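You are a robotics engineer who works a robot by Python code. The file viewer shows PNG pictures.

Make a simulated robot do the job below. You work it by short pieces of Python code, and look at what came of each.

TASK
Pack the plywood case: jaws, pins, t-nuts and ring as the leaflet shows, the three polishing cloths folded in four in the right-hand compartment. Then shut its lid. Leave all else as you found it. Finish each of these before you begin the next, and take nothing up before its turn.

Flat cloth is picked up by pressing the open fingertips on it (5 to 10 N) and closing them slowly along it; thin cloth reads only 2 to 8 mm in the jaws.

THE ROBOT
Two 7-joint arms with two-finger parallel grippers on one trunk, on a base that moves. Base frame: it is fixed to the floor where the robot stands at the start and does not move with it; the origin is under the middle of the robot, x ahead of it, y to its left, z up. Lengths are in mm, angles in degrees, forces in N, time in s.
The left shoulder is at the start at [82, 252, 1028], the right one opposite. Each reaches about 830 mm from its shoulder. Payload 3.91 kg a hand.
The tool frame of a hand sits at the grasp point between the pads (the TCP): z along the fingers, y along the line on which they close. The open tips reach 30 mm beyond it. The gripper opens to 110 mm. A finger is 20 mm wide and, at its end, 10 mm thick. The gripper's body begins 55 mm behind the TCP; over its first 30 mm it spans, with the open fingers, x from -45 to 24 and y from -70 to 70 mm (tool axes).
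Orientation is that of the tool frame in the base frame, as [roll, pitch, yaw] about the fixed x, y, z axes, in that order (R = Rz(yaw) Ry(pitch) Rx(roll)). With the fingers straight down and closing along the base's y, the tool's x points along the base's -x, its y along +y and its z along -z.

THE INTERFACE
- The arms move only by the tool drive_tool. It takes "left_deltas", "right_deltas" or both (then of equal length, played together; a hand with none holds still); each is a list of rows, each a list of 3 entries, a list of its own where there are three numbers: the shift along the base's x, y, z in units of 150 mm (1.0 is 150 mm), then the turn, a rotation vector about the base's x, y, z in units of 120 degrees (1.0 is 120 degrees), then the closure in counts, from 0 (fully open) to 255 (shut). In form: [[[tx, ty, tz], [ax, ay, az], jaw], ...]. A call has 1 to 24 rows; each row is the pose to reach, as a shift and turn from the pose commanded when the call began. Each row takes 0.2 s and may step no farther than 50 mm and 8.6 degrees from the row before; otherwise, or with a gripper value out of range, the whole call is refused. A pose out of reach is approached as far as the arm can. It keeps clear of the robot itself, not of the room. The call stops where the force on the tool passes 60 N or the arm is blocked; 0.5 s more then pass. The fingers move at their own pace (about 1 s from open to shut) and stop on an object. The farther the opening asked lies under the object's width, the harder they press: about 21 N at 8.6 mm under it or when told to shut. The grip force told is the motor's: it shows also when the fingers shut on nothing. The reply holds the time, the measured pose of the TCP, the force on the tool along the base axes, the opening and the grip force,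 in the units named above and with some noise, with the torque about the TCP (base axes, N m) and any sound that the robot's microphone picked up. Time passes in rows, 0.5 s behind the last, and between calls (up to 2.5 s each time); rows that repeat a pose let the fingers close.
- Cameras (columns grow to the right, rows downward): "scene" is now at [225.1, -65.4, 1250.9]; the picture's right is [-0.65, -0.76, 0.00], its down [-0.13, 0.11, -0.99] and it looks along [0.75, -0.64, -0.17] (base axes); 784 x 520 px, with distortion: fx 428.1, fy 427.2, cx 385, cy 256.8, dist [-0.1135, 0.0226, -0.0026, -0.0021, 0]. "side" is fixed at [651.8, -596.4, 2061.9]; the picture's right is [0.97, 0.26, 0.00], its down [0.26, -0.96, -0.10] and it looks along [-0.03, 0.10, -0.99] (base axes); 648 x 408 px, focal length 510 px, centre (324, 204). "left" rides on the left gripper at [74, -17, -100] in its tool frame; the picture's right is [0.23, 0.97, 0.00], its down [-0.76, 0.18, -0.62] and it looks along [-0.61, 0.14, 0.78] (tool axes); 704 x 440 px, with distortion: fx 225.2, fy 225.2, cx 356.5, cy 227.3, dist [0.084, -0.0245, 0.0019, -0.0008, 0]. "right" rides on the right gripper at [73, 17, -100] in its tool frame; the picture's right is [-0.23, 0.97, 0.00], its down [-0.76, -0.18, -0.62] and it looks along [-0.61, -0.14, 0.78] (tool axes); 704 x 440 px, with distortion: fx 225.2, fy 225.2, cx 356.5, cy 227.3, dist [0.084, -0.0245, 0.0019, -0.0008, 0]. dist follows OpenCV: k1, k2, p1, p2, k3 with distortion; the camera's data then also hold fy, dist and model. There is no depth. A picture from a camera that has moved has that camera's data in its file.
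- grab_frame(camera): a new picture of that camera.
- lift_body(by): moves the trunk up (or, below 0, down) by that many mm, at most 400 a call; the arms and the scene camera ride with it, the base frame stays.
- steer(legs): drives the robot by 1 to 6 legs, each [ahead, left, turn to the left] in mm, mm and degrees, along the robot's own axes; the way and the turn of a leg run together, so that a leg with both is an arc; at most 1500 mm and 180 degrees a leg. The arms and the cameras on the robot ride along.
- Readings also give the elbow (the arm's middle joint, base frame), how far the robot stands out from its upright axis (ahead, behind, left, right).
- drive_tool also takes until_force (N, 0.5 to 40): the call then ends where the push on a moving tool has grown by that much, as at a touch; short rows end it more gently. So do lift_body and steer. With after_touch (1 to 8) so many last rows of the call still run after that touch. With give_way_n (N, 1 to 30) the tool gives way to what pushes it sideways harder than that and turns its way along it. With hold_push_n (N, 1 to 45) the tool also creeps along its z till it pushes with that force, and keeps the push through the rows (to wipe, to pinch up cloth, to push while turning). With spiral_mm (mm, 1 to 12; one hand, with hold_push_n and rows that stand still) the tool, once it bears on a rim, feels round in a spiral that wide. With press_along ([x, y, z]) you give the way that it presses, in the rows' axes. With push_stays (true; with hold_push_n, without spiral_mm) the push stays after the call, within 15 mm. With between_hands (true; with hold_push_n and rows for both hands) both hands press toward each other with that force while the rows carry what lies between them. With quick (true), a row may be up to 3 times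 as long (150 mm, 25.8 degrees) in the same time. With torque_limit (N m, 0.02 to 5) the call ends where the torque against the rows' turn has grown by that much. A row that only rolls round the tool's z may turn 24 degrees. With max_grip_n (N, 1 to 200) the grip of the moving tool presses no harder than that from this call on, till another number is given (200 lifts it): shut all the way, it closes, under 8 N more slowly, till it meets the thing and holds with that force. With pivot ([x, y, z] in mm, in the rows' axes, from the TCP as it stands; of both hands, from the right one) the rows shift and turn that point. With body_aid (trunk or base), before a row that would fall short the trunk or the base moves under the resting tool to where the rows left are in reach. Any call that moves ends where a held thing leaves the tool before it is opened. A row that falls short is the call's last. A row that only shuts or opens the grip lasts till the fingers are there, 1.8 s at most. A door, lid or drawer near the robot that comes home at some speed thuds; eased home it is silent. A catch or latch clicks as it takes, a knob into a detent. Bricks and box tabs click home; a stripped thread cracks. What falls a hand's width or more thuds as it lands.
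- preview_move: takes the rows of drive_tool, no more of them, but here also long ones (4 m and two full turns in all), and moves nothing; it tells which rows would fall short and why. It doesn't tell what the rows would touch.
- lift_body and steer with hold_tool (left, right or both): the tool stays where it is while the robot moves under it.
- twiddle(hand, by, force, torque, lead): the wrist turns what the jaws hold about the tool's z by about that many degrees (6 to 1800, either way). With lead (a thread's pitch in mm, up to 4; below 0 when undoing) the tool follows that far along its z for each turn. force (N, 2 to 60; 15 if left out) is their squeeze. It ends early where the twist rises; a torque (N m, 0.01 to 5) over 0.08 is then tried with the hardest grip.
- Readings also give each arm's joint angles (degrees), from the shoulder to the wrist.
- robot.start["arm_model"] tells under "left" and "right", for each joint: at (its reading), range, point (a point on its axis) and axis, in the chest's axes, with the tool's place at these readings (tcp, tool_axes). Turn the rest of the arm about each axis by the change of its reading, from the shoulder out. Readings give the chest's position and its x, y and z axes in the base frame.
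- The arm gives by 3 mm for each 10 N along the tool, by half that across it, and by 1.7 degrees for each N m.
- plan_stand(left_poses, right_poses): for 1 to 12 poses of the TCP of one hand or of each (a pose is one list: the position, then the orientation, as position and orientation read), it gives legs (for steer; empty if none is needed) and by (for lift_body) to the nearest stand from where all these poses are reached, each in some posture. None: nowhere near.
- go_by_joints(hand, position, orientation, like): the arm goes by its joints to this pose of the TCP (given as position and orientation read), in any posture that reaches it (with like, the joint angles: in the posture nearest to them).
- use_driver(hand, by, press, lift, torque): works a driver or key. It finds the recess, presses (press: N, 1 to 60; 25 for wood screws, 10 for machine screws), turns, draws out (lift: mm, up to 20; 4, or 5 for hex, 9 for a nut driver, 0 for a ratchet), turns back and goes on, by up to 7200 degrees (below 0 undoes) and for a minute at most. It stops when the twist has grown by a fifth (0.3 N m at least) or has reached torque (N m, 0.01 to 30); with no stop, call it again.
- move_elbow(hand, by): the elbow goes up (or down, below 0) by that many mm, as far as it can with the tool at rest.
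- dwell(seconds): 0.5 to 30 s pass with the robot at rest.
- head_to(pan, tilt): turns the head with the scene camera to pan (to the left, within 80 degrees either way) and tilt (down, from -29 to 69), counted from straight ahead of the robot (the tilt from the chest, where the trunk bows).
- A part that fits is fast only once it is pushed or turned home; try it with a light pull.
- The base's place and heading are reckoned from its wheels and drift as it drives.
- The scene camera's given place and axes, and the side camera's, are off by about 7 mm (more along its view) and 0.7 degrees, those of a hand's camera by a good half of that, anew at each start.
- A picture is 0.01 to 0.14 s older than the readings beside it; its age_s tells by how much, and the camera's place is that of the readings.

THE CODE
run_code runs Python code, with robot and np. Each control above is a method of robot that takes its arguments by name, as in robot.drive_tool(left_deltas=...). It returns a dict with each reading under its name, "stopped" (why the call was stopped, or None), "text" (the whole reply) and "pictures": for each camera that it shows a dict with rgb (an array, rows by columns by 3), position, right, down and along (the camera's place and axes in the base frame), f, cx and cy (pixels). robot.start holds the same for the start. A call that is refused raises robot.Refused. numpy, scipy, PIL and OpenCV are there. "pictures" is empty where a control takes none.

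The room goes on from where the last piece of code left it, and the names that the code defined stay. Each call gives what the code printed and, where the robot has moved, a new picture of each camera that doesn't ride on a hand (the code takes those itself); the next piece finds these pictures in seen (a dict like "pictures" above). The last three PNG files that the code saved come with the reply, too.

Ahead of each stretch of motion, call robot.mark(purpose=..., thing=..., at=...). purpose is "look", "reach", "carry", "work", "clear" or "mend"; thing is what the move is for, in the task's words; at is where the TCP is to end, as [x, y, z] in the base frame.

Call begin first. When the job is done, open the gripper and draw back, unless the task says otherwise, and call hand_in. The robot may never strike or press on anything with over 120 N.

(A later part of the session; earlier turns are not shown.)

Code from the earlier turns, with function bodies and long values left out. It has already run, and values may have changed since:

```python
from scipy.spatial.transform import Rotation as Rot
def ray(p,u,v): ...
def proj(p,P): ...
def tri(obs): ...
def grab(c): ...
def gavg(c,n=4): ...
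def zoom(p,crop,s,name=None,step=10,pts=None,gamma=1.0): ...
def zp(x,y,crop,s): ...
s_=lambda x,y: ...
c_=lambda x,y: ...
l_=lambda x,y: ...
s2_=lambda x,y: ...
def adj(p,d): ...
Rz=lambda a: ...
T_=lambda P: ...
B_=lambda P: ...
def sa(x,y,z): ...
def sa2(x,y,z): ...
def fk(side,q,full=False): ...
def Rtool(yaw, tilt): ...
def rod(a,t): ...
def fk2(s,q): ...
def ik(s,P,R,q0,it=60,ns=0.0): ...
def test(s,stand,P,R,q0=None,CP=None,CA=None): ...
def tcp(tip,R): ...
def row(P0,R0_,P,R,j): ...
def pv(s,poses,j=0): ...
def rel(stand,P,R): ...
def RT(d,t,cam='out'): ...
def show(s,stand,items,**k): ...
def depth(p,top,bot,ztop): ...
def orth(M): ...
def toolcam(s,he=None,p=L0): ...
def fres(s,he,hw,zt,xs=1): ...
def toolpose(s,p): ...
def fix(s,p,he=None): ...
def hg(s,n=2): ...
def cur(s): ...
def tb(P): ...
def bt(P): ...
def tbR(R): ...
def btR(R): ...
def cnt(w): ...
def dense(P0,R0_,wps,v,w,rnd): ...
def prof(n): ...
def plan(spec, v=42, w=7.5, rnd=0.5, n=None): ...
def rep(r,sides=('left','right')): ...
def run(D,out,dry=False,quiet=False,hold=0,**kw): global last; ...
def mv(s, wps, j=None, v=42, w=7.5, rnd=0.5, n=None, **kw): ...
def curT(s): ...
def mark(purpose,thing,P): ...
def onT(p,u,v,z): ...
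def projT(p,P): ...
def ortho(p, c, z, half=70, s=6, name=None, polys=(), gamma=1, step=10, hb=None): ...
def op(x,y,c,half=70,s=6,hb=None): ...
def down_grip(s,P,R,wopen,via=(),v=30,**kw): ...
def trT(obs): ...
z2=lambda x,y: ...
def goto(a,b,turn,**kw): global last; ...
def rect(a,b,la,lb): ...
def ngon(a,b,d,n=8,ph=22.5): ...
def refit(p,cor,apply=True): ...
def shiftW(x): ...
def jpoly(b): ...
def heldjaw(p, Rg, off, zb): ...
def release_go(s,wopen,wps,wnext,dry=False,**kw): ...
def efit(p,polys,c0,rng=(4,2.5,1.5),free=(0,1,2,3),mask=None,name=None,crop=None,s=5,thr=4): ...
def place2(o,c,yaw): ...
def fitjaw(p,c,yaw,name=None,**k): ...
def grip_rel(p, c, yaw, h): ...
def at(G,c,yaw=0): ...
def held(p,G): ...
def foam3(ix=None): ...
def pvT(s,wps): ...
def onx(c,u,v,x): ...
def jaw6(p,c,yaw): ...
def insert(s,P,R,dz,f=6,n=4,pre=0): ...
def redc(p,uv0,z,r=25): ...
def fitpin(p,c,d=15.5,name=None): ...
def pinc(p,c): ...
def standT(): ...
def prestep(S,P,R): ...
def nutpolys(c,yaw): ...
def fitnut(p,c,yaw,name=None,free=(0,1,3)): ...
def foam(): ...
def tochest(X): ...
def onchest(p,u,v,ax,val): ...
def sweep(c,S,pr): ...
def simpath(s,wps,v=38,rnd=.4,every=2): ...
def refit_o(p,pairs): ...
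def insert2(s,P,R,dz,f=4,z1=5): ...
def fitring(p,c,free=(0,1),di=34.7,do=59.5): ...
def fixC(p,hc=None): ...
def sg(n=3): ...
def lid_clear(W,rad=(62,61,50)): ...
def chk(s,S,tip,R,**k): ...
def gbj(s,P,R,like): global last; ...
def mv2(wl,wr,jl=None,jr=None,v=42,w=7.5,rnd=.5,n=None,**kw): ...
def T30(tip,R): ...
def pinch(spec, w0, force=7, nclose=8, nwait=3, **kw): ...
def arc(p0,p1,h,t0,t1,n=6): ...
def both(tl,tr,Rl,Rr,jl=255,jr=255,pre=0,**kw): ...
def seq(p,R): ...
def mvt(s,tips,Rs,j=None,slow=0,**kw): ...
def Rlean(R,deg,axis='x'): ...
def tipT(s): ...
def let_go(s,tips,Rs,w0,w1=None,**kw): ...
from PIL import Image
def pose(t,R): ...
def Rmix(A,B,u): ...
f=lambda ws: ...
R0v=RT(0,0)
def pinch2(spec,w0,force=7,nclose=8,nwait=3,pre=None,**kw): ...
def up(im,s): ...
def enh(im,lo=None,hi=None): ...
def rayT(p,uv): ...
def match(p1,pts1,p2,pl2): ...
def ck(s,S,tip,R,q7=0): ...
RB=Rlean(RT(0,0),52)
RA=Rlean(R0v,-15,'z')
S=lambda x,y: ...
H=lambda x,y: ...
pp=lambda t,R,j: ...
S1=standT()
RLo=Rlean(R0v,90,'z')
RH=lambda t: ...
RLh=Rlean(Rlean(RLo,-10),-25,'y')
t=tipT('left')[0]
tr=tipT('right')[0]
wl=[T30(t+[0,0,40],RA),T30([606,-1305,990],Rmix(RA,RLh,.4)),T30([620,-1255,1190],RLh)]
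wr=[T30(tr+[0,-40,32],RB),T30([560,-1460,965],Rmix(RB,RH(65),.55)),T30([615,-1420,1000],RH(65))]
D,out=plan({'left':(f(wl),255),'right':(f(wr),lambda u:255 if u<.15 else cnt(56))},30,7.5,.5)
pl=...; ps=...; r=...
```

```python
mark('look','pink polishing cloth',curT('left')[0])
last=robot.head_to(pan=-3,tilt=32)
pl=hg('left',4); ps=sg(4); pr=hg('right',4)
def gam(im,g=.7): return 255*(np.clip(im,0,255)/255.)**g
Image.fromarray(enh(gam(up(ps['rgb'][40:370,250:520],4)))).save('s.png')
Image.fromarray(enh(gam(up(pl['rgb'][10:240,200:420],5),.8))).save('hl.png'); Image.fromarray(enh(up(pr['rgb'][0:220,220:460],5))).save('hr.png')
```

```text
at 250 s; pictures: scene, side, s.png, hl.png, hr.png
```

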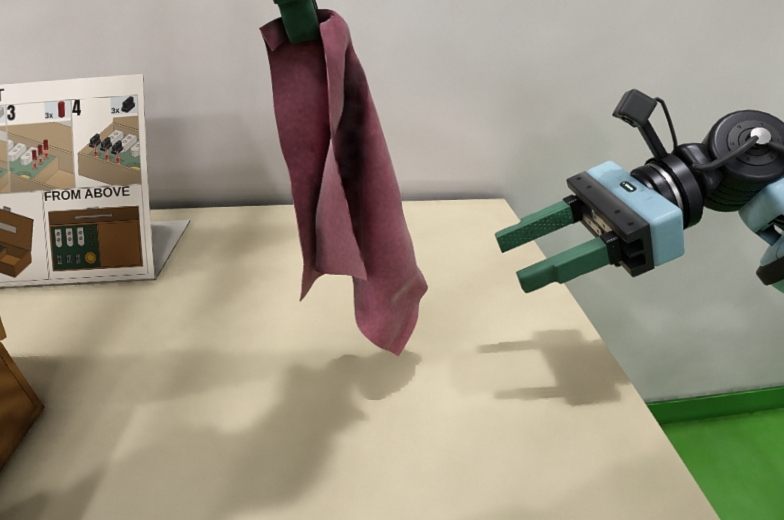

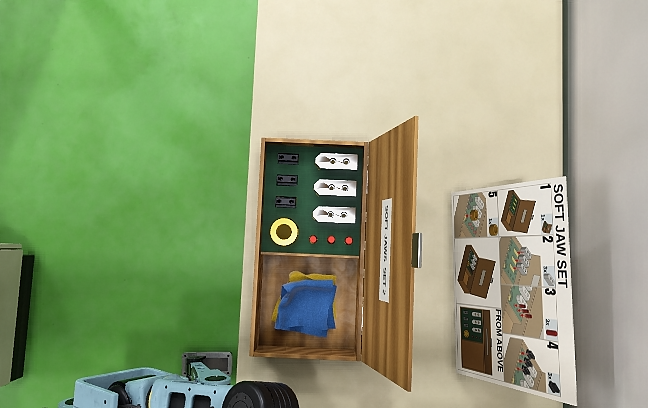

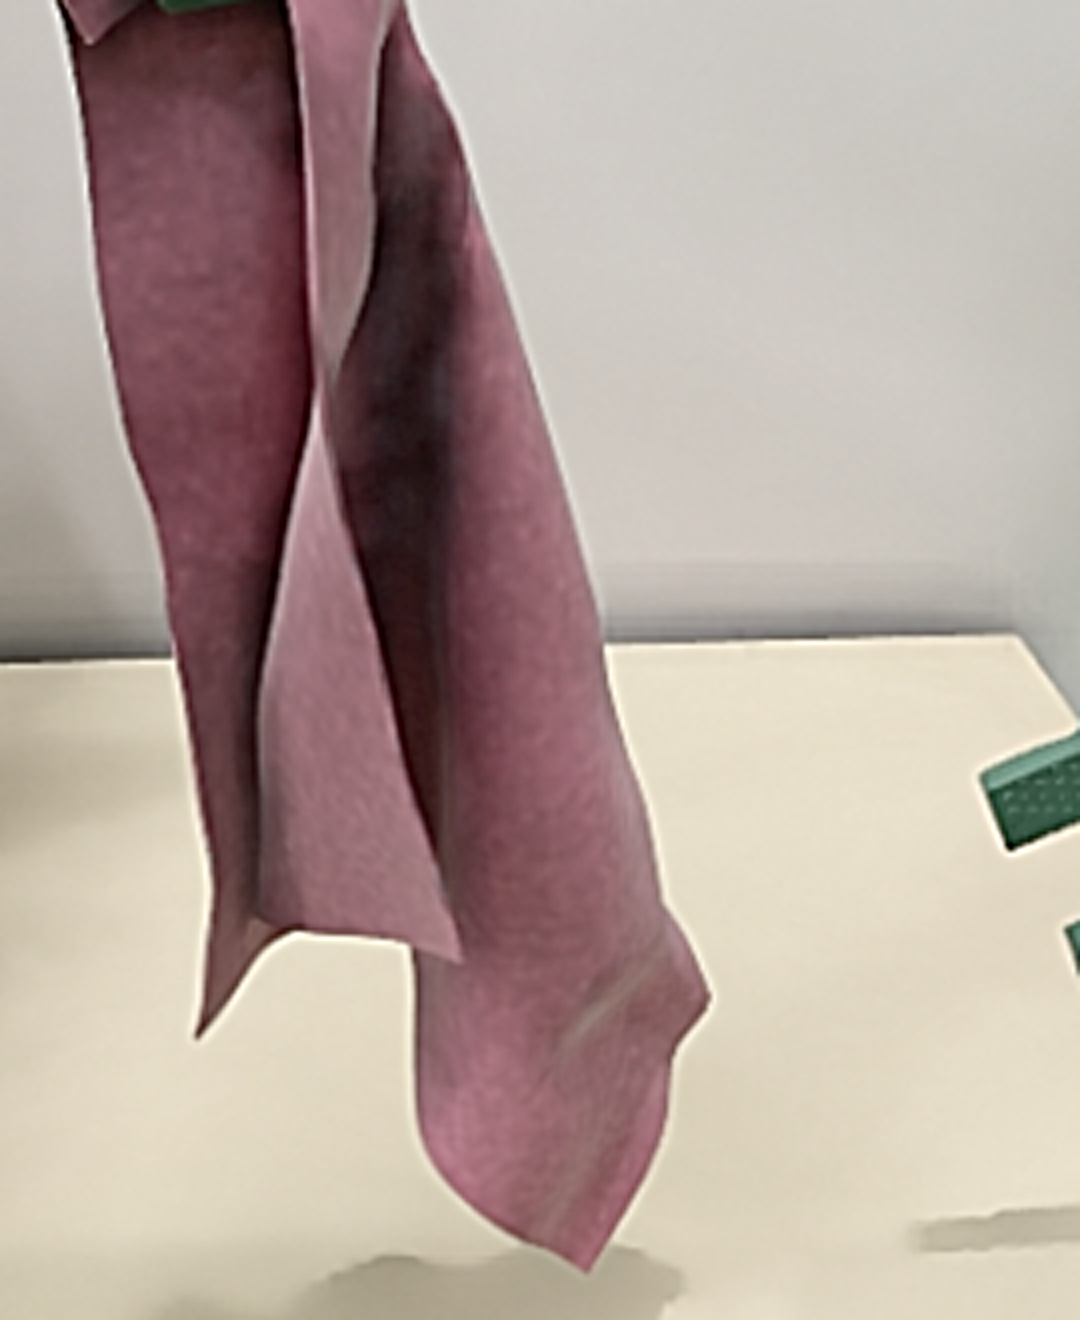

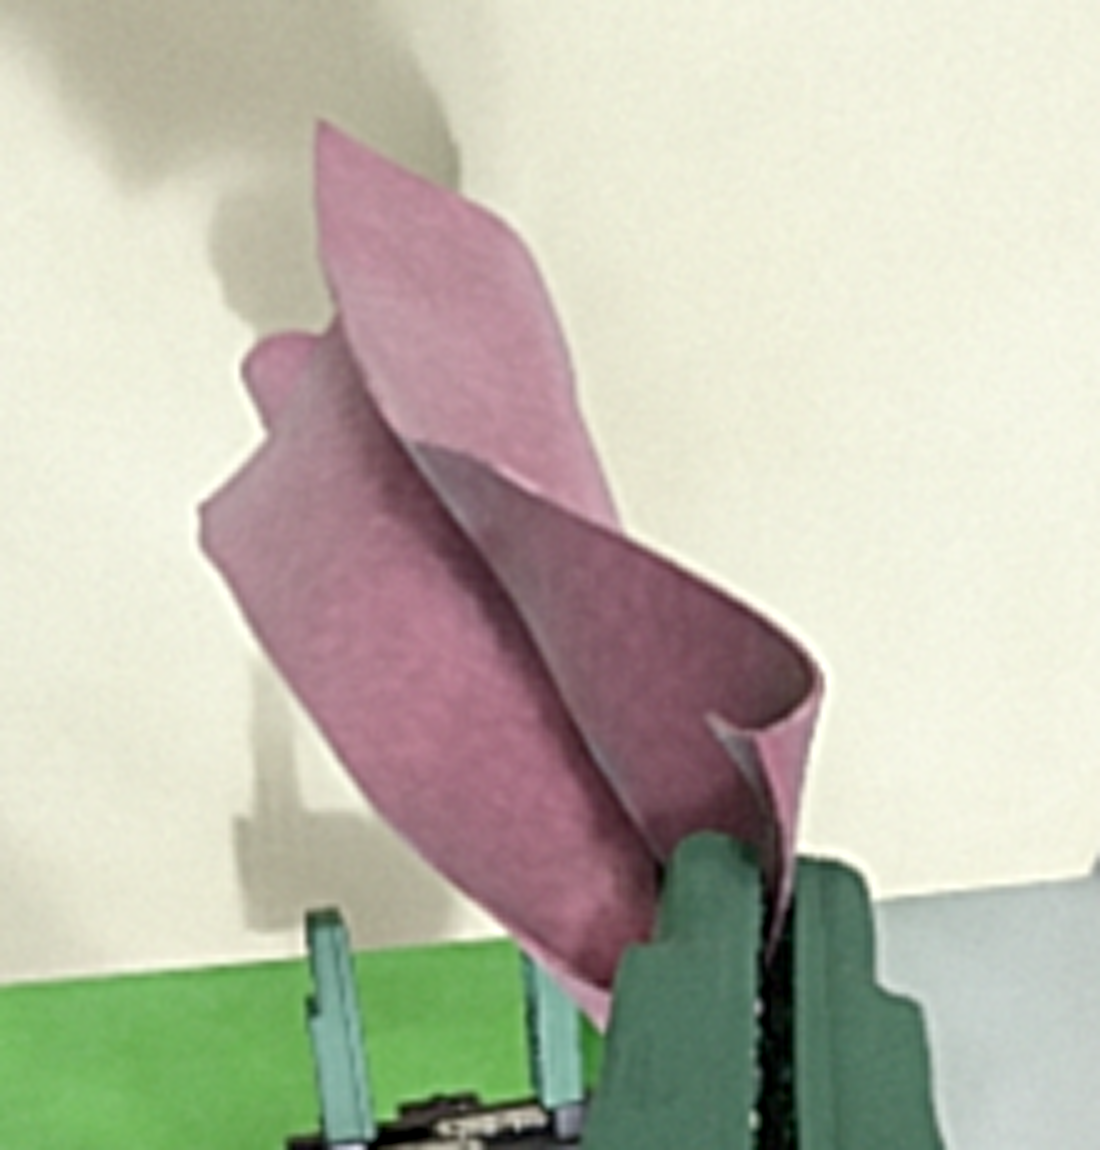

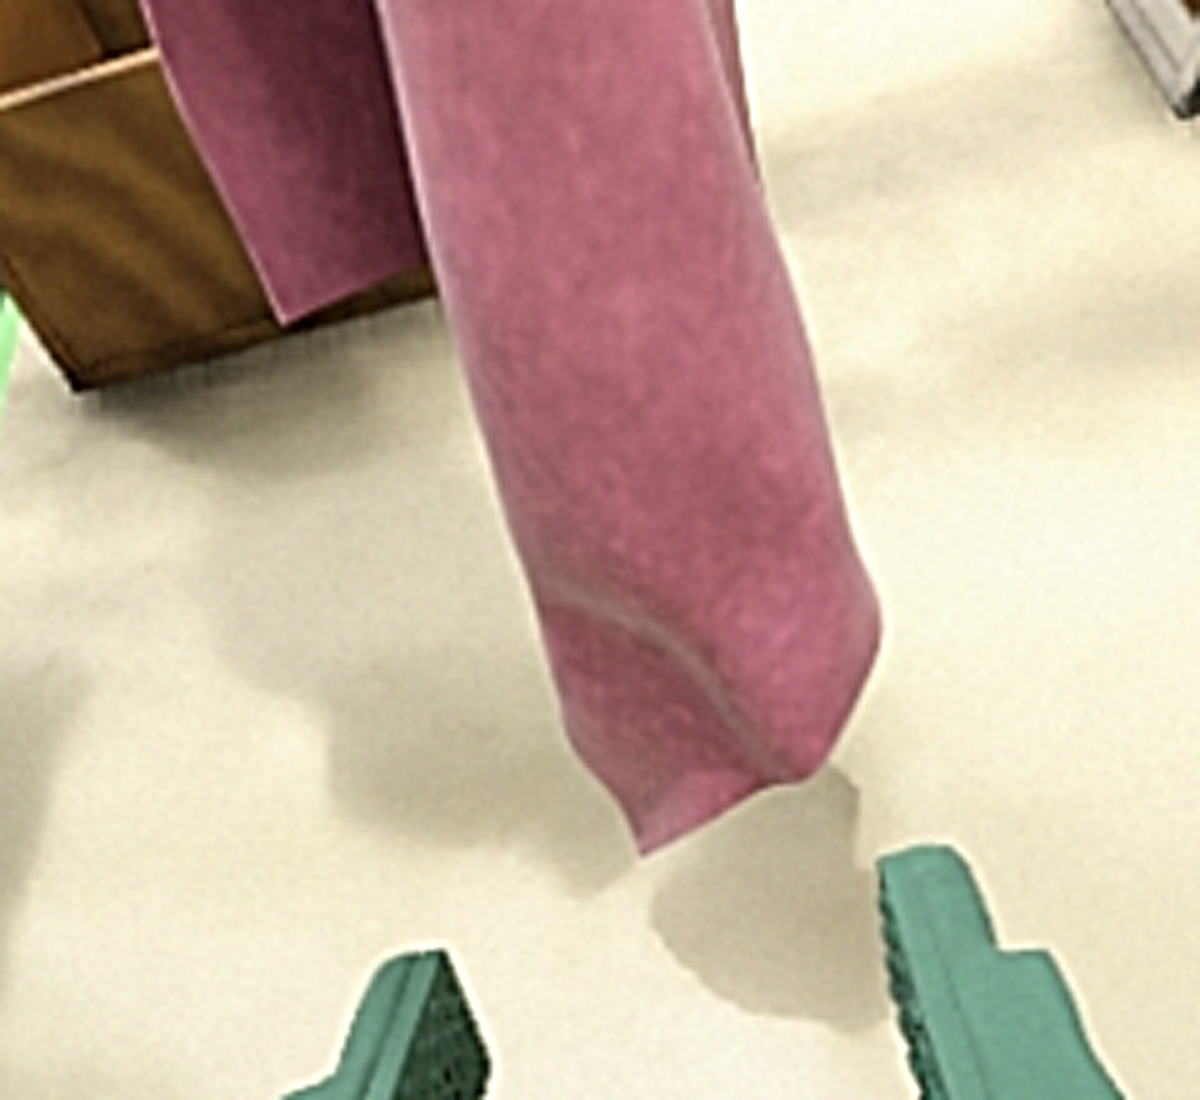

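```python
S=lambda x,y:(250+(x+.5)/4-.5,40+(y+.5)/4-.5); H=lambda x,y:(220+(x+.5)/5-.5,(y+.5)/5-.5); Lf=lambda x,y:(200+(x+.5)/5-.5,10+(y+.5)/5-.5)
for nm,obs in [('B s/r',[(ps,*S(462,962)),(pr,*H(283,323))]),('B s/l',[(ps,*S(462,962)),(pl,*Lf(200,510))]),('D',[(ps,*S(197,1040)),(pl,*Lf(320,120))]),('C',[(ps,*S(588,1273)),(pr,*H(643,853))])]:
    X,res=tri(obs); print(nm,bt(X).round(1),res)
def match2(p1,pts1,p2,pl2,d0=150,d1=650):
    pl2=np.array(pl2,float); d=np.r_[0,np.cumsum(np.linalg.norm(np.diff(pl2,axis=0),axis=1))]; t=np.linspace(0,d[-1],600)
    C=np.c_[np.interp(t,d,pl2[:,0]),np.interp(t,d,pl2[:,1])]; res=[]
    for uv in pts1:
        Pb=np.array(p1['position'])+np.linspace(d0,d1,1001)[:,None]*ray(p1,*uv)
        q=proj(p2,Pb).reshape(-1,2); dd=np.linalg.norm(q[:,None]-C[None],axis=2).min(1); i=np.nanargmin(dd); res.append(bt(Pb[i])); print(res[-1].round(1),round(dd[i],2))
    return np.array(res)
print('edge AB'); E=match2(pr,[H(*x) for x in [(283,323),(245,245),(205,160),(170,80),(143,5)]],ps,[S(*x) for x in [(462,962),(440,880),(410,780),(385,650),(355,530),(325,420)]],60,400)
print('bottom'); E2=match2(pr,[H(*x) for x in [(320,307),(370,287),(425,266)]],ps,[S(*x) for x in [(462,962),(410,944),(340,935),(290,930),(255,915)]],60,400)
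print(tipT('left')[0],tipT('right')[0])
```

```text
B s/r [  565.1 -1289.8  1021.8] [1.3 1.3]
B s/l [  569.1 -1288.6  1019.9] [0.7 0.7]
D [  603.6 -1231.1   976.8] [0.5 0.5]
C [  596.2 -1317.5   907.1] [0.1 0.1]
edge AB
[  564.4 -1290.2  1020.8] 3.36
[  563.7 -1287.9  1031.1] 0.13
[  563.3 -1285.9  1041.5] 0.12
[  563.3 -1284.   1050.3] 0.16
[  564.  -1282.3  1057.7] 0.15
bottom
[  570.5 -1287.1  1020.1] 0.08
[  578.2 -1280.3  1017.7] 0.15
[  586.7 -1270.9  1014. ] 0.03
[  619.97233571 -1254.76458264  1186.36653036] [  615.53681877 -1419.93817943  1000.03904922]
at 250 s; pictures: none, as the robot has not moved
```

```python
nrm=lambda v:np.array(v,float)/np.linalg.norm(v)
u=nrm([-0.02,0.21,0.98]); v=np.array([.75,.62,-.22]); v=nrm(v-u*(u@v))
RG=np.c_[u,np.cross(v,u),v]; print(RG.round(2),np.linalg.det(RG))
Eg=np.array([563.4,-1284.6,1048.])
tr=tipT('right')[0]; Rr0=curT('right')[1]
wr=[T30([560,-1395,1030],Rmix(Rr0,RG,.5)),T30(Eg-48*v,RG),T30(Eg-12*v,RG)]
ck('right',S1,Eg+20*v,RG,-40)
D,out=plan({'right':(f(wr),lambda u_:int(round(cnt(56)+(cnt(24)-cnt(56))*np.clip(u_/.6,0,1))))},32,7.5,.5)
for P,R,j in out['right']:
    t=bt(P+30*R[:,2]); print(t.round(),(bt(P+30*R[:,2]+38*R[:,1])).round(),(bt(P+30*R[:,2]-38*R[:,1])).round())
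r=run(D,out,dry=True)
if 'every row is in reach' in r['text']:
    mark('reach','pink polishing cloth',T30(Eg-12*v,RG)[0])
    r=run(D,out)
    pl=hg('left',3); ps=sg(3); pr=hg('right',3)
    Image.fromarray(enh(gam(up(ps['rgb'][120:380,250:520],4)))).save('s.png')
    Image.fromarray(enh(gam(up(pl['rgb'][10:240,170:420],5),.8))).save('hl.png'); Image.fromarray(enh(up(pr['rgb'][30:290,220:480],4.6))).save('hr.png')
```

```text
[[-0.02  0.66  0.75]
 [ 0.21 -0.73  0.65]
 [ 0.98  0.17 -0.12]] 1.0
right [  578.47145656 -1271.68489698  1045.54005867] err 0 marg 7 [  97.   27.  -52.  134. -157.   68.   39.] elb [  417. -1672.   903.] wr [  413. -1414.  1072.] [664, 494, 361]
[  613. -1418.  1002.] [  651. -1419.  1002.] [  575. -1418.  1001.]
[  604. -1414.  1006.] [  641. -1417.  1007.] [  566. -1411.  1005.]
[  589. -1407.  1014.] [  626. -1415.  1017.] [  551. -1400.  1012.]
[  574. -1400.  1023.] [  610. -1412.  1026.] [  538. -1389.  1019.]
[  560. -1390.  1030.] [  595. -1405.  1035.] [  526. -1374.  1026.]
[  550. -1370.  1037.] [  583. -1390.  1043.] [  518. -1351.  1032.]
[  542. -1349.  1044.] [  571. -1372.  1050.] [  512. -1326.  1038.]
[  534. -1328.  1050.] [  561. -1354.  1056.] [  507. -1302.  1043.]
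[  539. -1308.  1052.] [  564. -1335.  1058.] [  514. -1280.  1045.]
[  550. -1296.  1050.] [  575. -1324.  1057.] [  525. -1268.  1044.]
[  554. -1292.  1049.] [  579. -1320.  1056.] [  529. -1264.  1043.]
11 rows: right hand would fall short: row 8 (row 8: joint 4 at its end (1 is at the shoulder); short by 5.0 mm and 1.0 degrees; another posture of the arm reaches the last pose; with body_aid the robot looks for a place from which the rows are in reach)
at 250 s; pictures: scene, side
```

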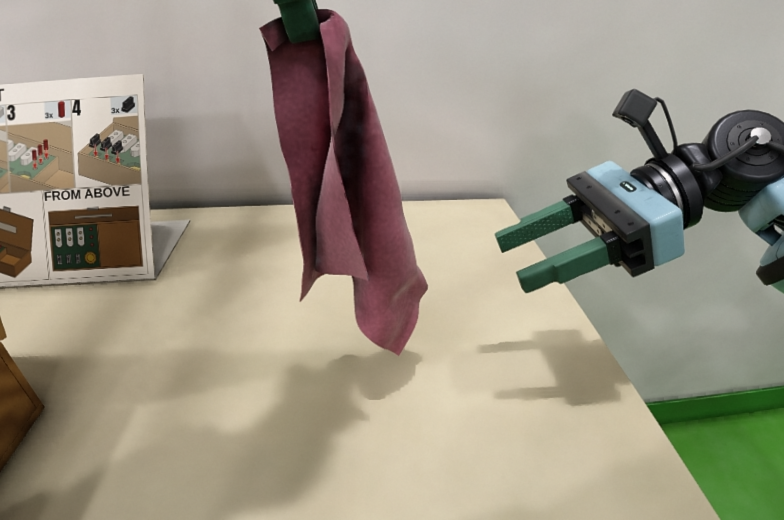

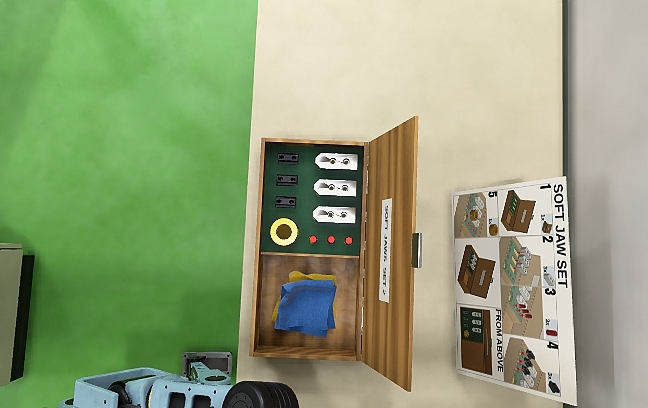

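```python
def RGf(dn,yaw):
    Rr=Rot.from_rotvec(np.radians(yaw)*u).as_matrix(); v2=Rr@v
    z=np.cos(np.radians(dn))*v2-np.sin(np.radians(dn))*u; x=np.cos(np.radians(dn))*u+np.sin(np.radians(dn))*v2
    return np.c_[x,np.cross(z,x),z]
for dn,yw in [(15,8),(20,10)]:
    RG=RGf(dn,yw); print(RG[:,2].round(2))
    ap=nrm(v*.6+RG[:,2]*.4)
    wr=[T30([565,-1390,1040],Rmix(Rr0,RG,.5)),T30(Eg-42*ap,RG),T30(Eg-12*ap,RG)]
    simpath('right',wr+[T30(Eg+20*ap,RG)],every=2)
    pvT('right',wr+[T30(Eg+20*ap,RG)])
```

```text
[ 0.64  0.66 -0.39]
0 [  611. -1445.  1016.] 0 [110.  50. -59.  94. -49.  66. -51.] elb [  364. -1776.   993.] cam [  627. -1505.  1125.] [683, 644, 517]
2 [  578. -1427.  1037.] 0 [112.  57. -60. 110. -60.  52. -33.] elb [  337. -1801.  1007.] cam [  577. -1488.  1147.] [683, 641, 501]
4 [  543. -1390.  1058.] 0 [119.  58. -63. 127. -90.  45.   6.] elb [  336. -1803.  1029.] cam [  522. -1447.  1168.] [683, 618, 468]
6 [  521. -1334.  1067.] 0 [ 122.   45.  -63.  136. -121.   61.   41.] elb [  390. -1753.  1036.] cam [  482. -1384.  1176.] [683, 560, 415]
8 [  553. -1296.  1057.] 0 [ 119.   36.  -65.  129. -128.   63.   41.] elb [  421. -1710.  1022.] cam [  514. -1344.  1166.] [679, 510, 367]
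9 [  559. -1291.  1055.] 0 [ 119.   35.  -65.  128. -129.   63.   41.] elb [  424. -1705.  1019.] cam [  519. -1340.  1164.] [677, 503, 361]
every row is in reach
[ 0.6   0.65 -0.48]
0 [  611. -1445.  1016.] 0 [111.  50. -59.  94. -49.  66. -51.] elb [  364. -1776.   994.] cam [  627. -1504.  1125.] [683, 644, 517]
2 [  578. -1427.  1038.] 0 [114.  56. -60. 110. -61.  54. -32.] elb [  341. -1798.  1010.] cam [  579. -1485.  1150.] [683, 639, 500]
4 [  543. -1389.  1060.] 0 [121.  56. -63. 125. -87.  49.   5.] elb [  344. -1797.  1035.] cam [  527. -1441.  1173.] [683, 612, 465]
6 [  523. -1333.  1071.] 0 [ 125.   44.  -64.  133. -113.   63.   38.] elb [  395. -1746.  1052.] cam [  492. -1375.  1185.] [683, 554, 412]
8 [  555. -1295.  1059.] 0 [ 123.   35.  -66.  126. -120.   65.   38.] elb [  423. -1706.  1040.] cam [  523. -1337.  1173.] [678, 505, 365]
9 [  560. -1291.  1057.] 0 [ 123.   34.  -66.  125. -121.   65.   37.] elb [  426. -1701.  1038.] cam [  527. -1332.  1171.] [676, 499, 359]
every row is in reach
at 250 s; pictures: scene, side
```

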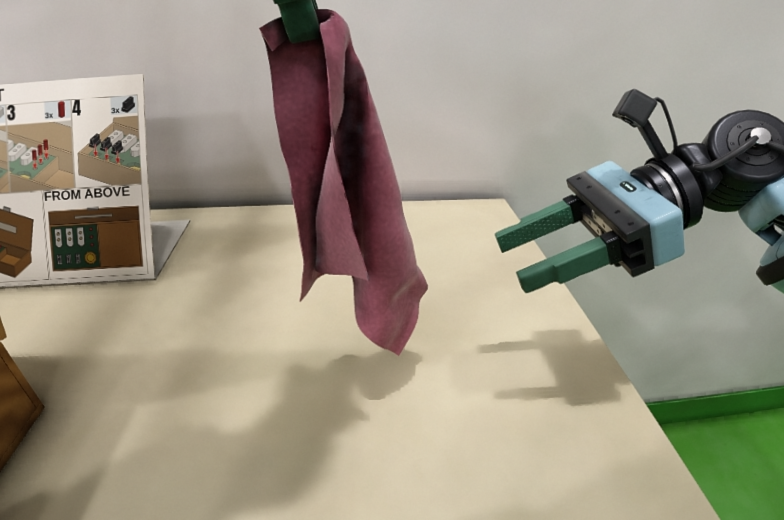

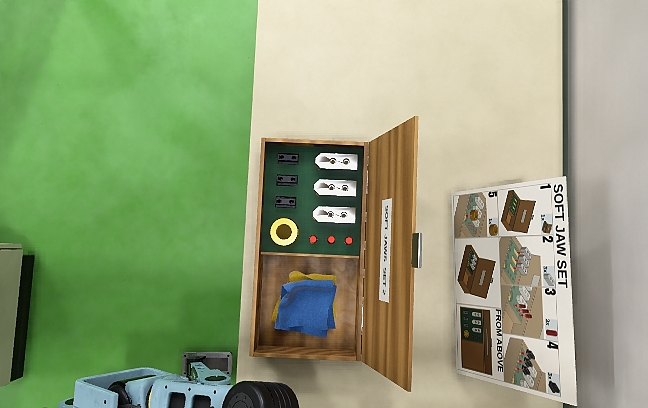

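```python
RG=RGf(15,8); ap=nrm(v*.6+RG[:,2]*.4); Eg=np.array([563.3,-1284.2,1050.])
wr=[T30([565,-1390,1040],Rmix(Rr0,RG,.5)),T30(Eg-42*ap,RG),T30(Eg-10*ap,RG)]
mark('reach','pink polishing cloth',wr[-1][0])
r=mv('right',wr,lambda u_:int(round(cnt(56)+(cnt(24)-cnt(56))*np.clip(u_/.6,0,1))),v=32)
pl=hg('left',3); ps=sg(3); pr=hg('right',3)
Image.fromarray(enh(gam(up(ps['rgb'][120:380,250:520],4)))).save('s.png')
Image.fromarray(enh(gam(up(pl['rgb'][10:240,170:420],5),.8))).save('hl.png'); Image.fromarray(enh(up(pr['rgb'][30:290,220:480],4.6))).save('hr.png')
```

```text
t 252.1 stopped None []
  right T [  537.9 -1311.3  1064.3] F [0.3, -0.4, 0.3] M [0.02, 0.05, 0.06] w 24.2 g 0.1 q [128.6, 41.5, -72.4, 132.1, -125.0, 58.1, 46.9] elb [  402. -1736.  1064.]
at 252 s; pictures: scene, side, s.png, hl.png, hr.png
```

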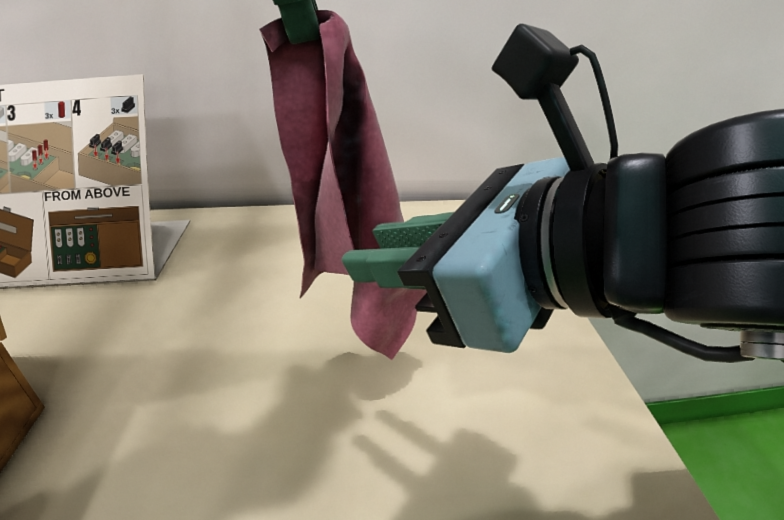

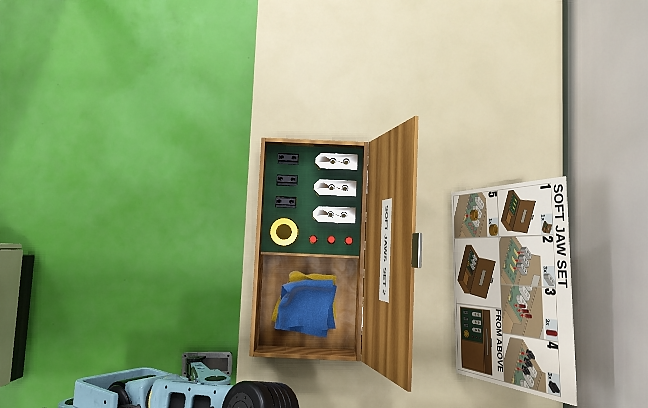

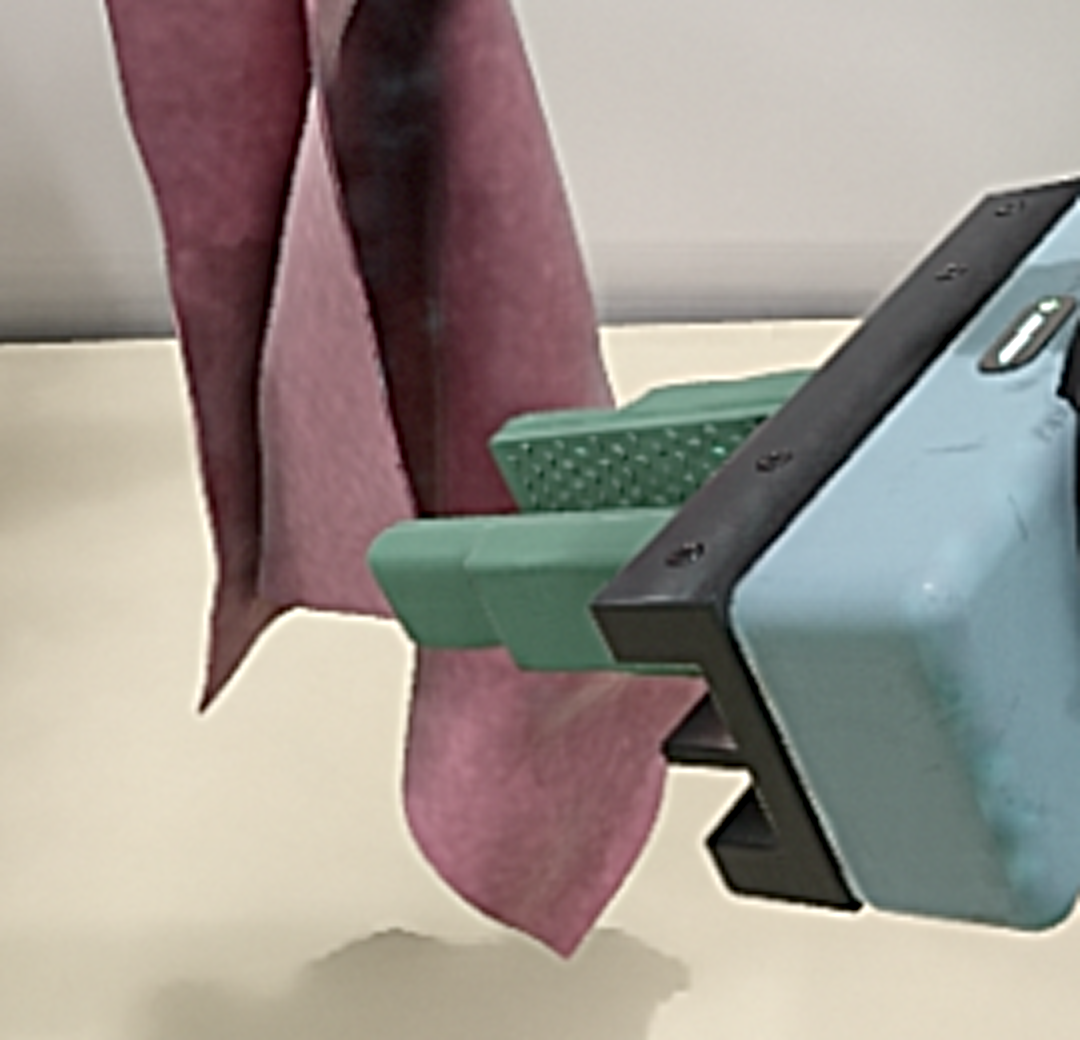

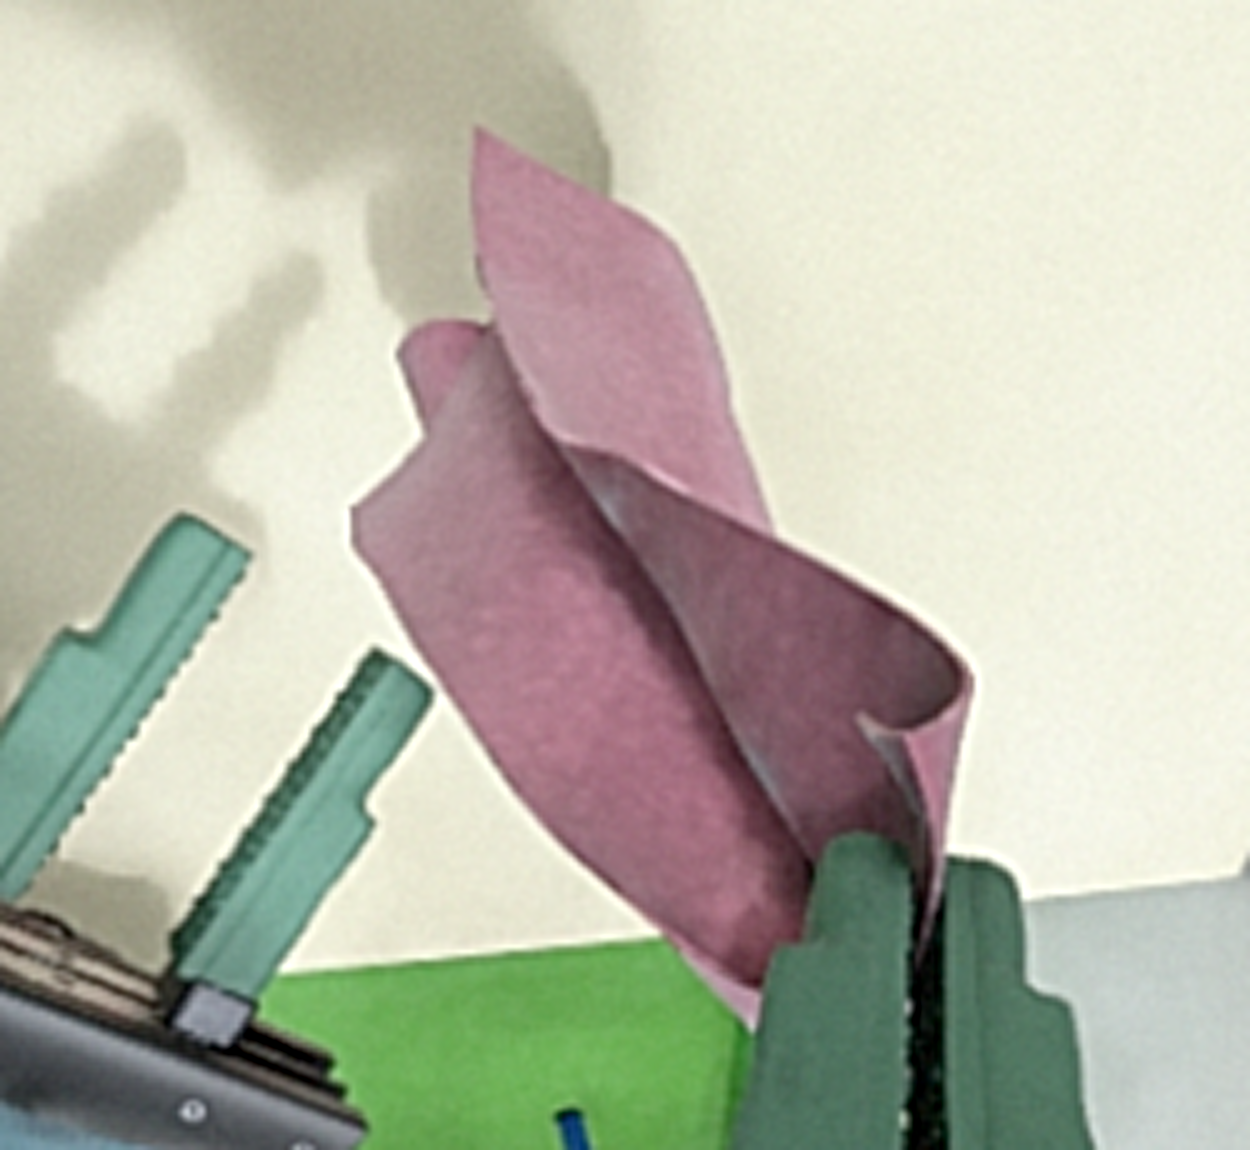

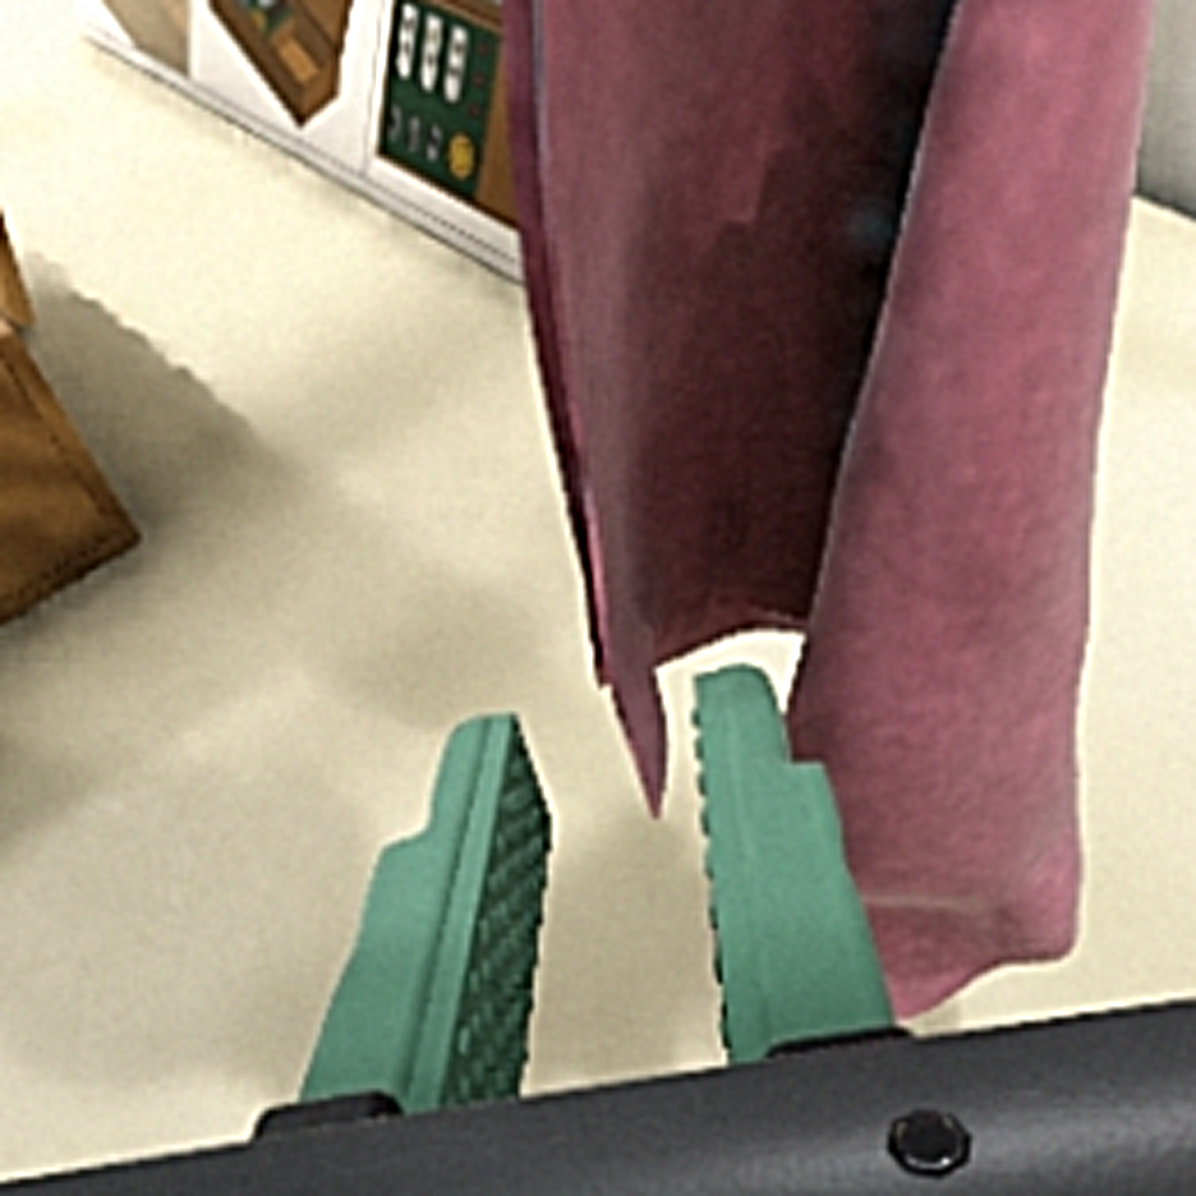

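```python
mark('reach','pink polishing cloth',T30(Eg+23*ap,RG)[0])
D={'right':cur('right')}
rows=[pp(Eg+d*ap,RG,cnt(24)) for d in(-3,8,18,23)]+[pp(Eg+23*ap,RG,255)]*2
r=run(D,{'right':rows})
pl=hg('left',3); ps=sg(3); pr=hg('right',3)
Image.fromarray(enh(gam(up(ps['rgb'][120:380,250:520],4)))).save('s.png')
Image.fromarray(enh(gam(up(pl['rgb'][10:240,170:420],5),.8))).save('hl.png'); Image.fromarray(enh(up(pr['rgb'][30:290,220:480],4.6))).save('hr.png')
```

```text
t 254.0 stopped None []
  right T [  560.  -1289.3  1056. ] F [0.6, -0.5, 0.0] M [0.06, 0.03, 0.1] w 2.0 g 20.5 q [127.3, 37.1, -74.6, 127.5, -129.6, 56.9, 47.5] elb [  417. -1715.  1059.]
at 254 s; pictures: scene, side, s.png, hl.png, hr.png
```

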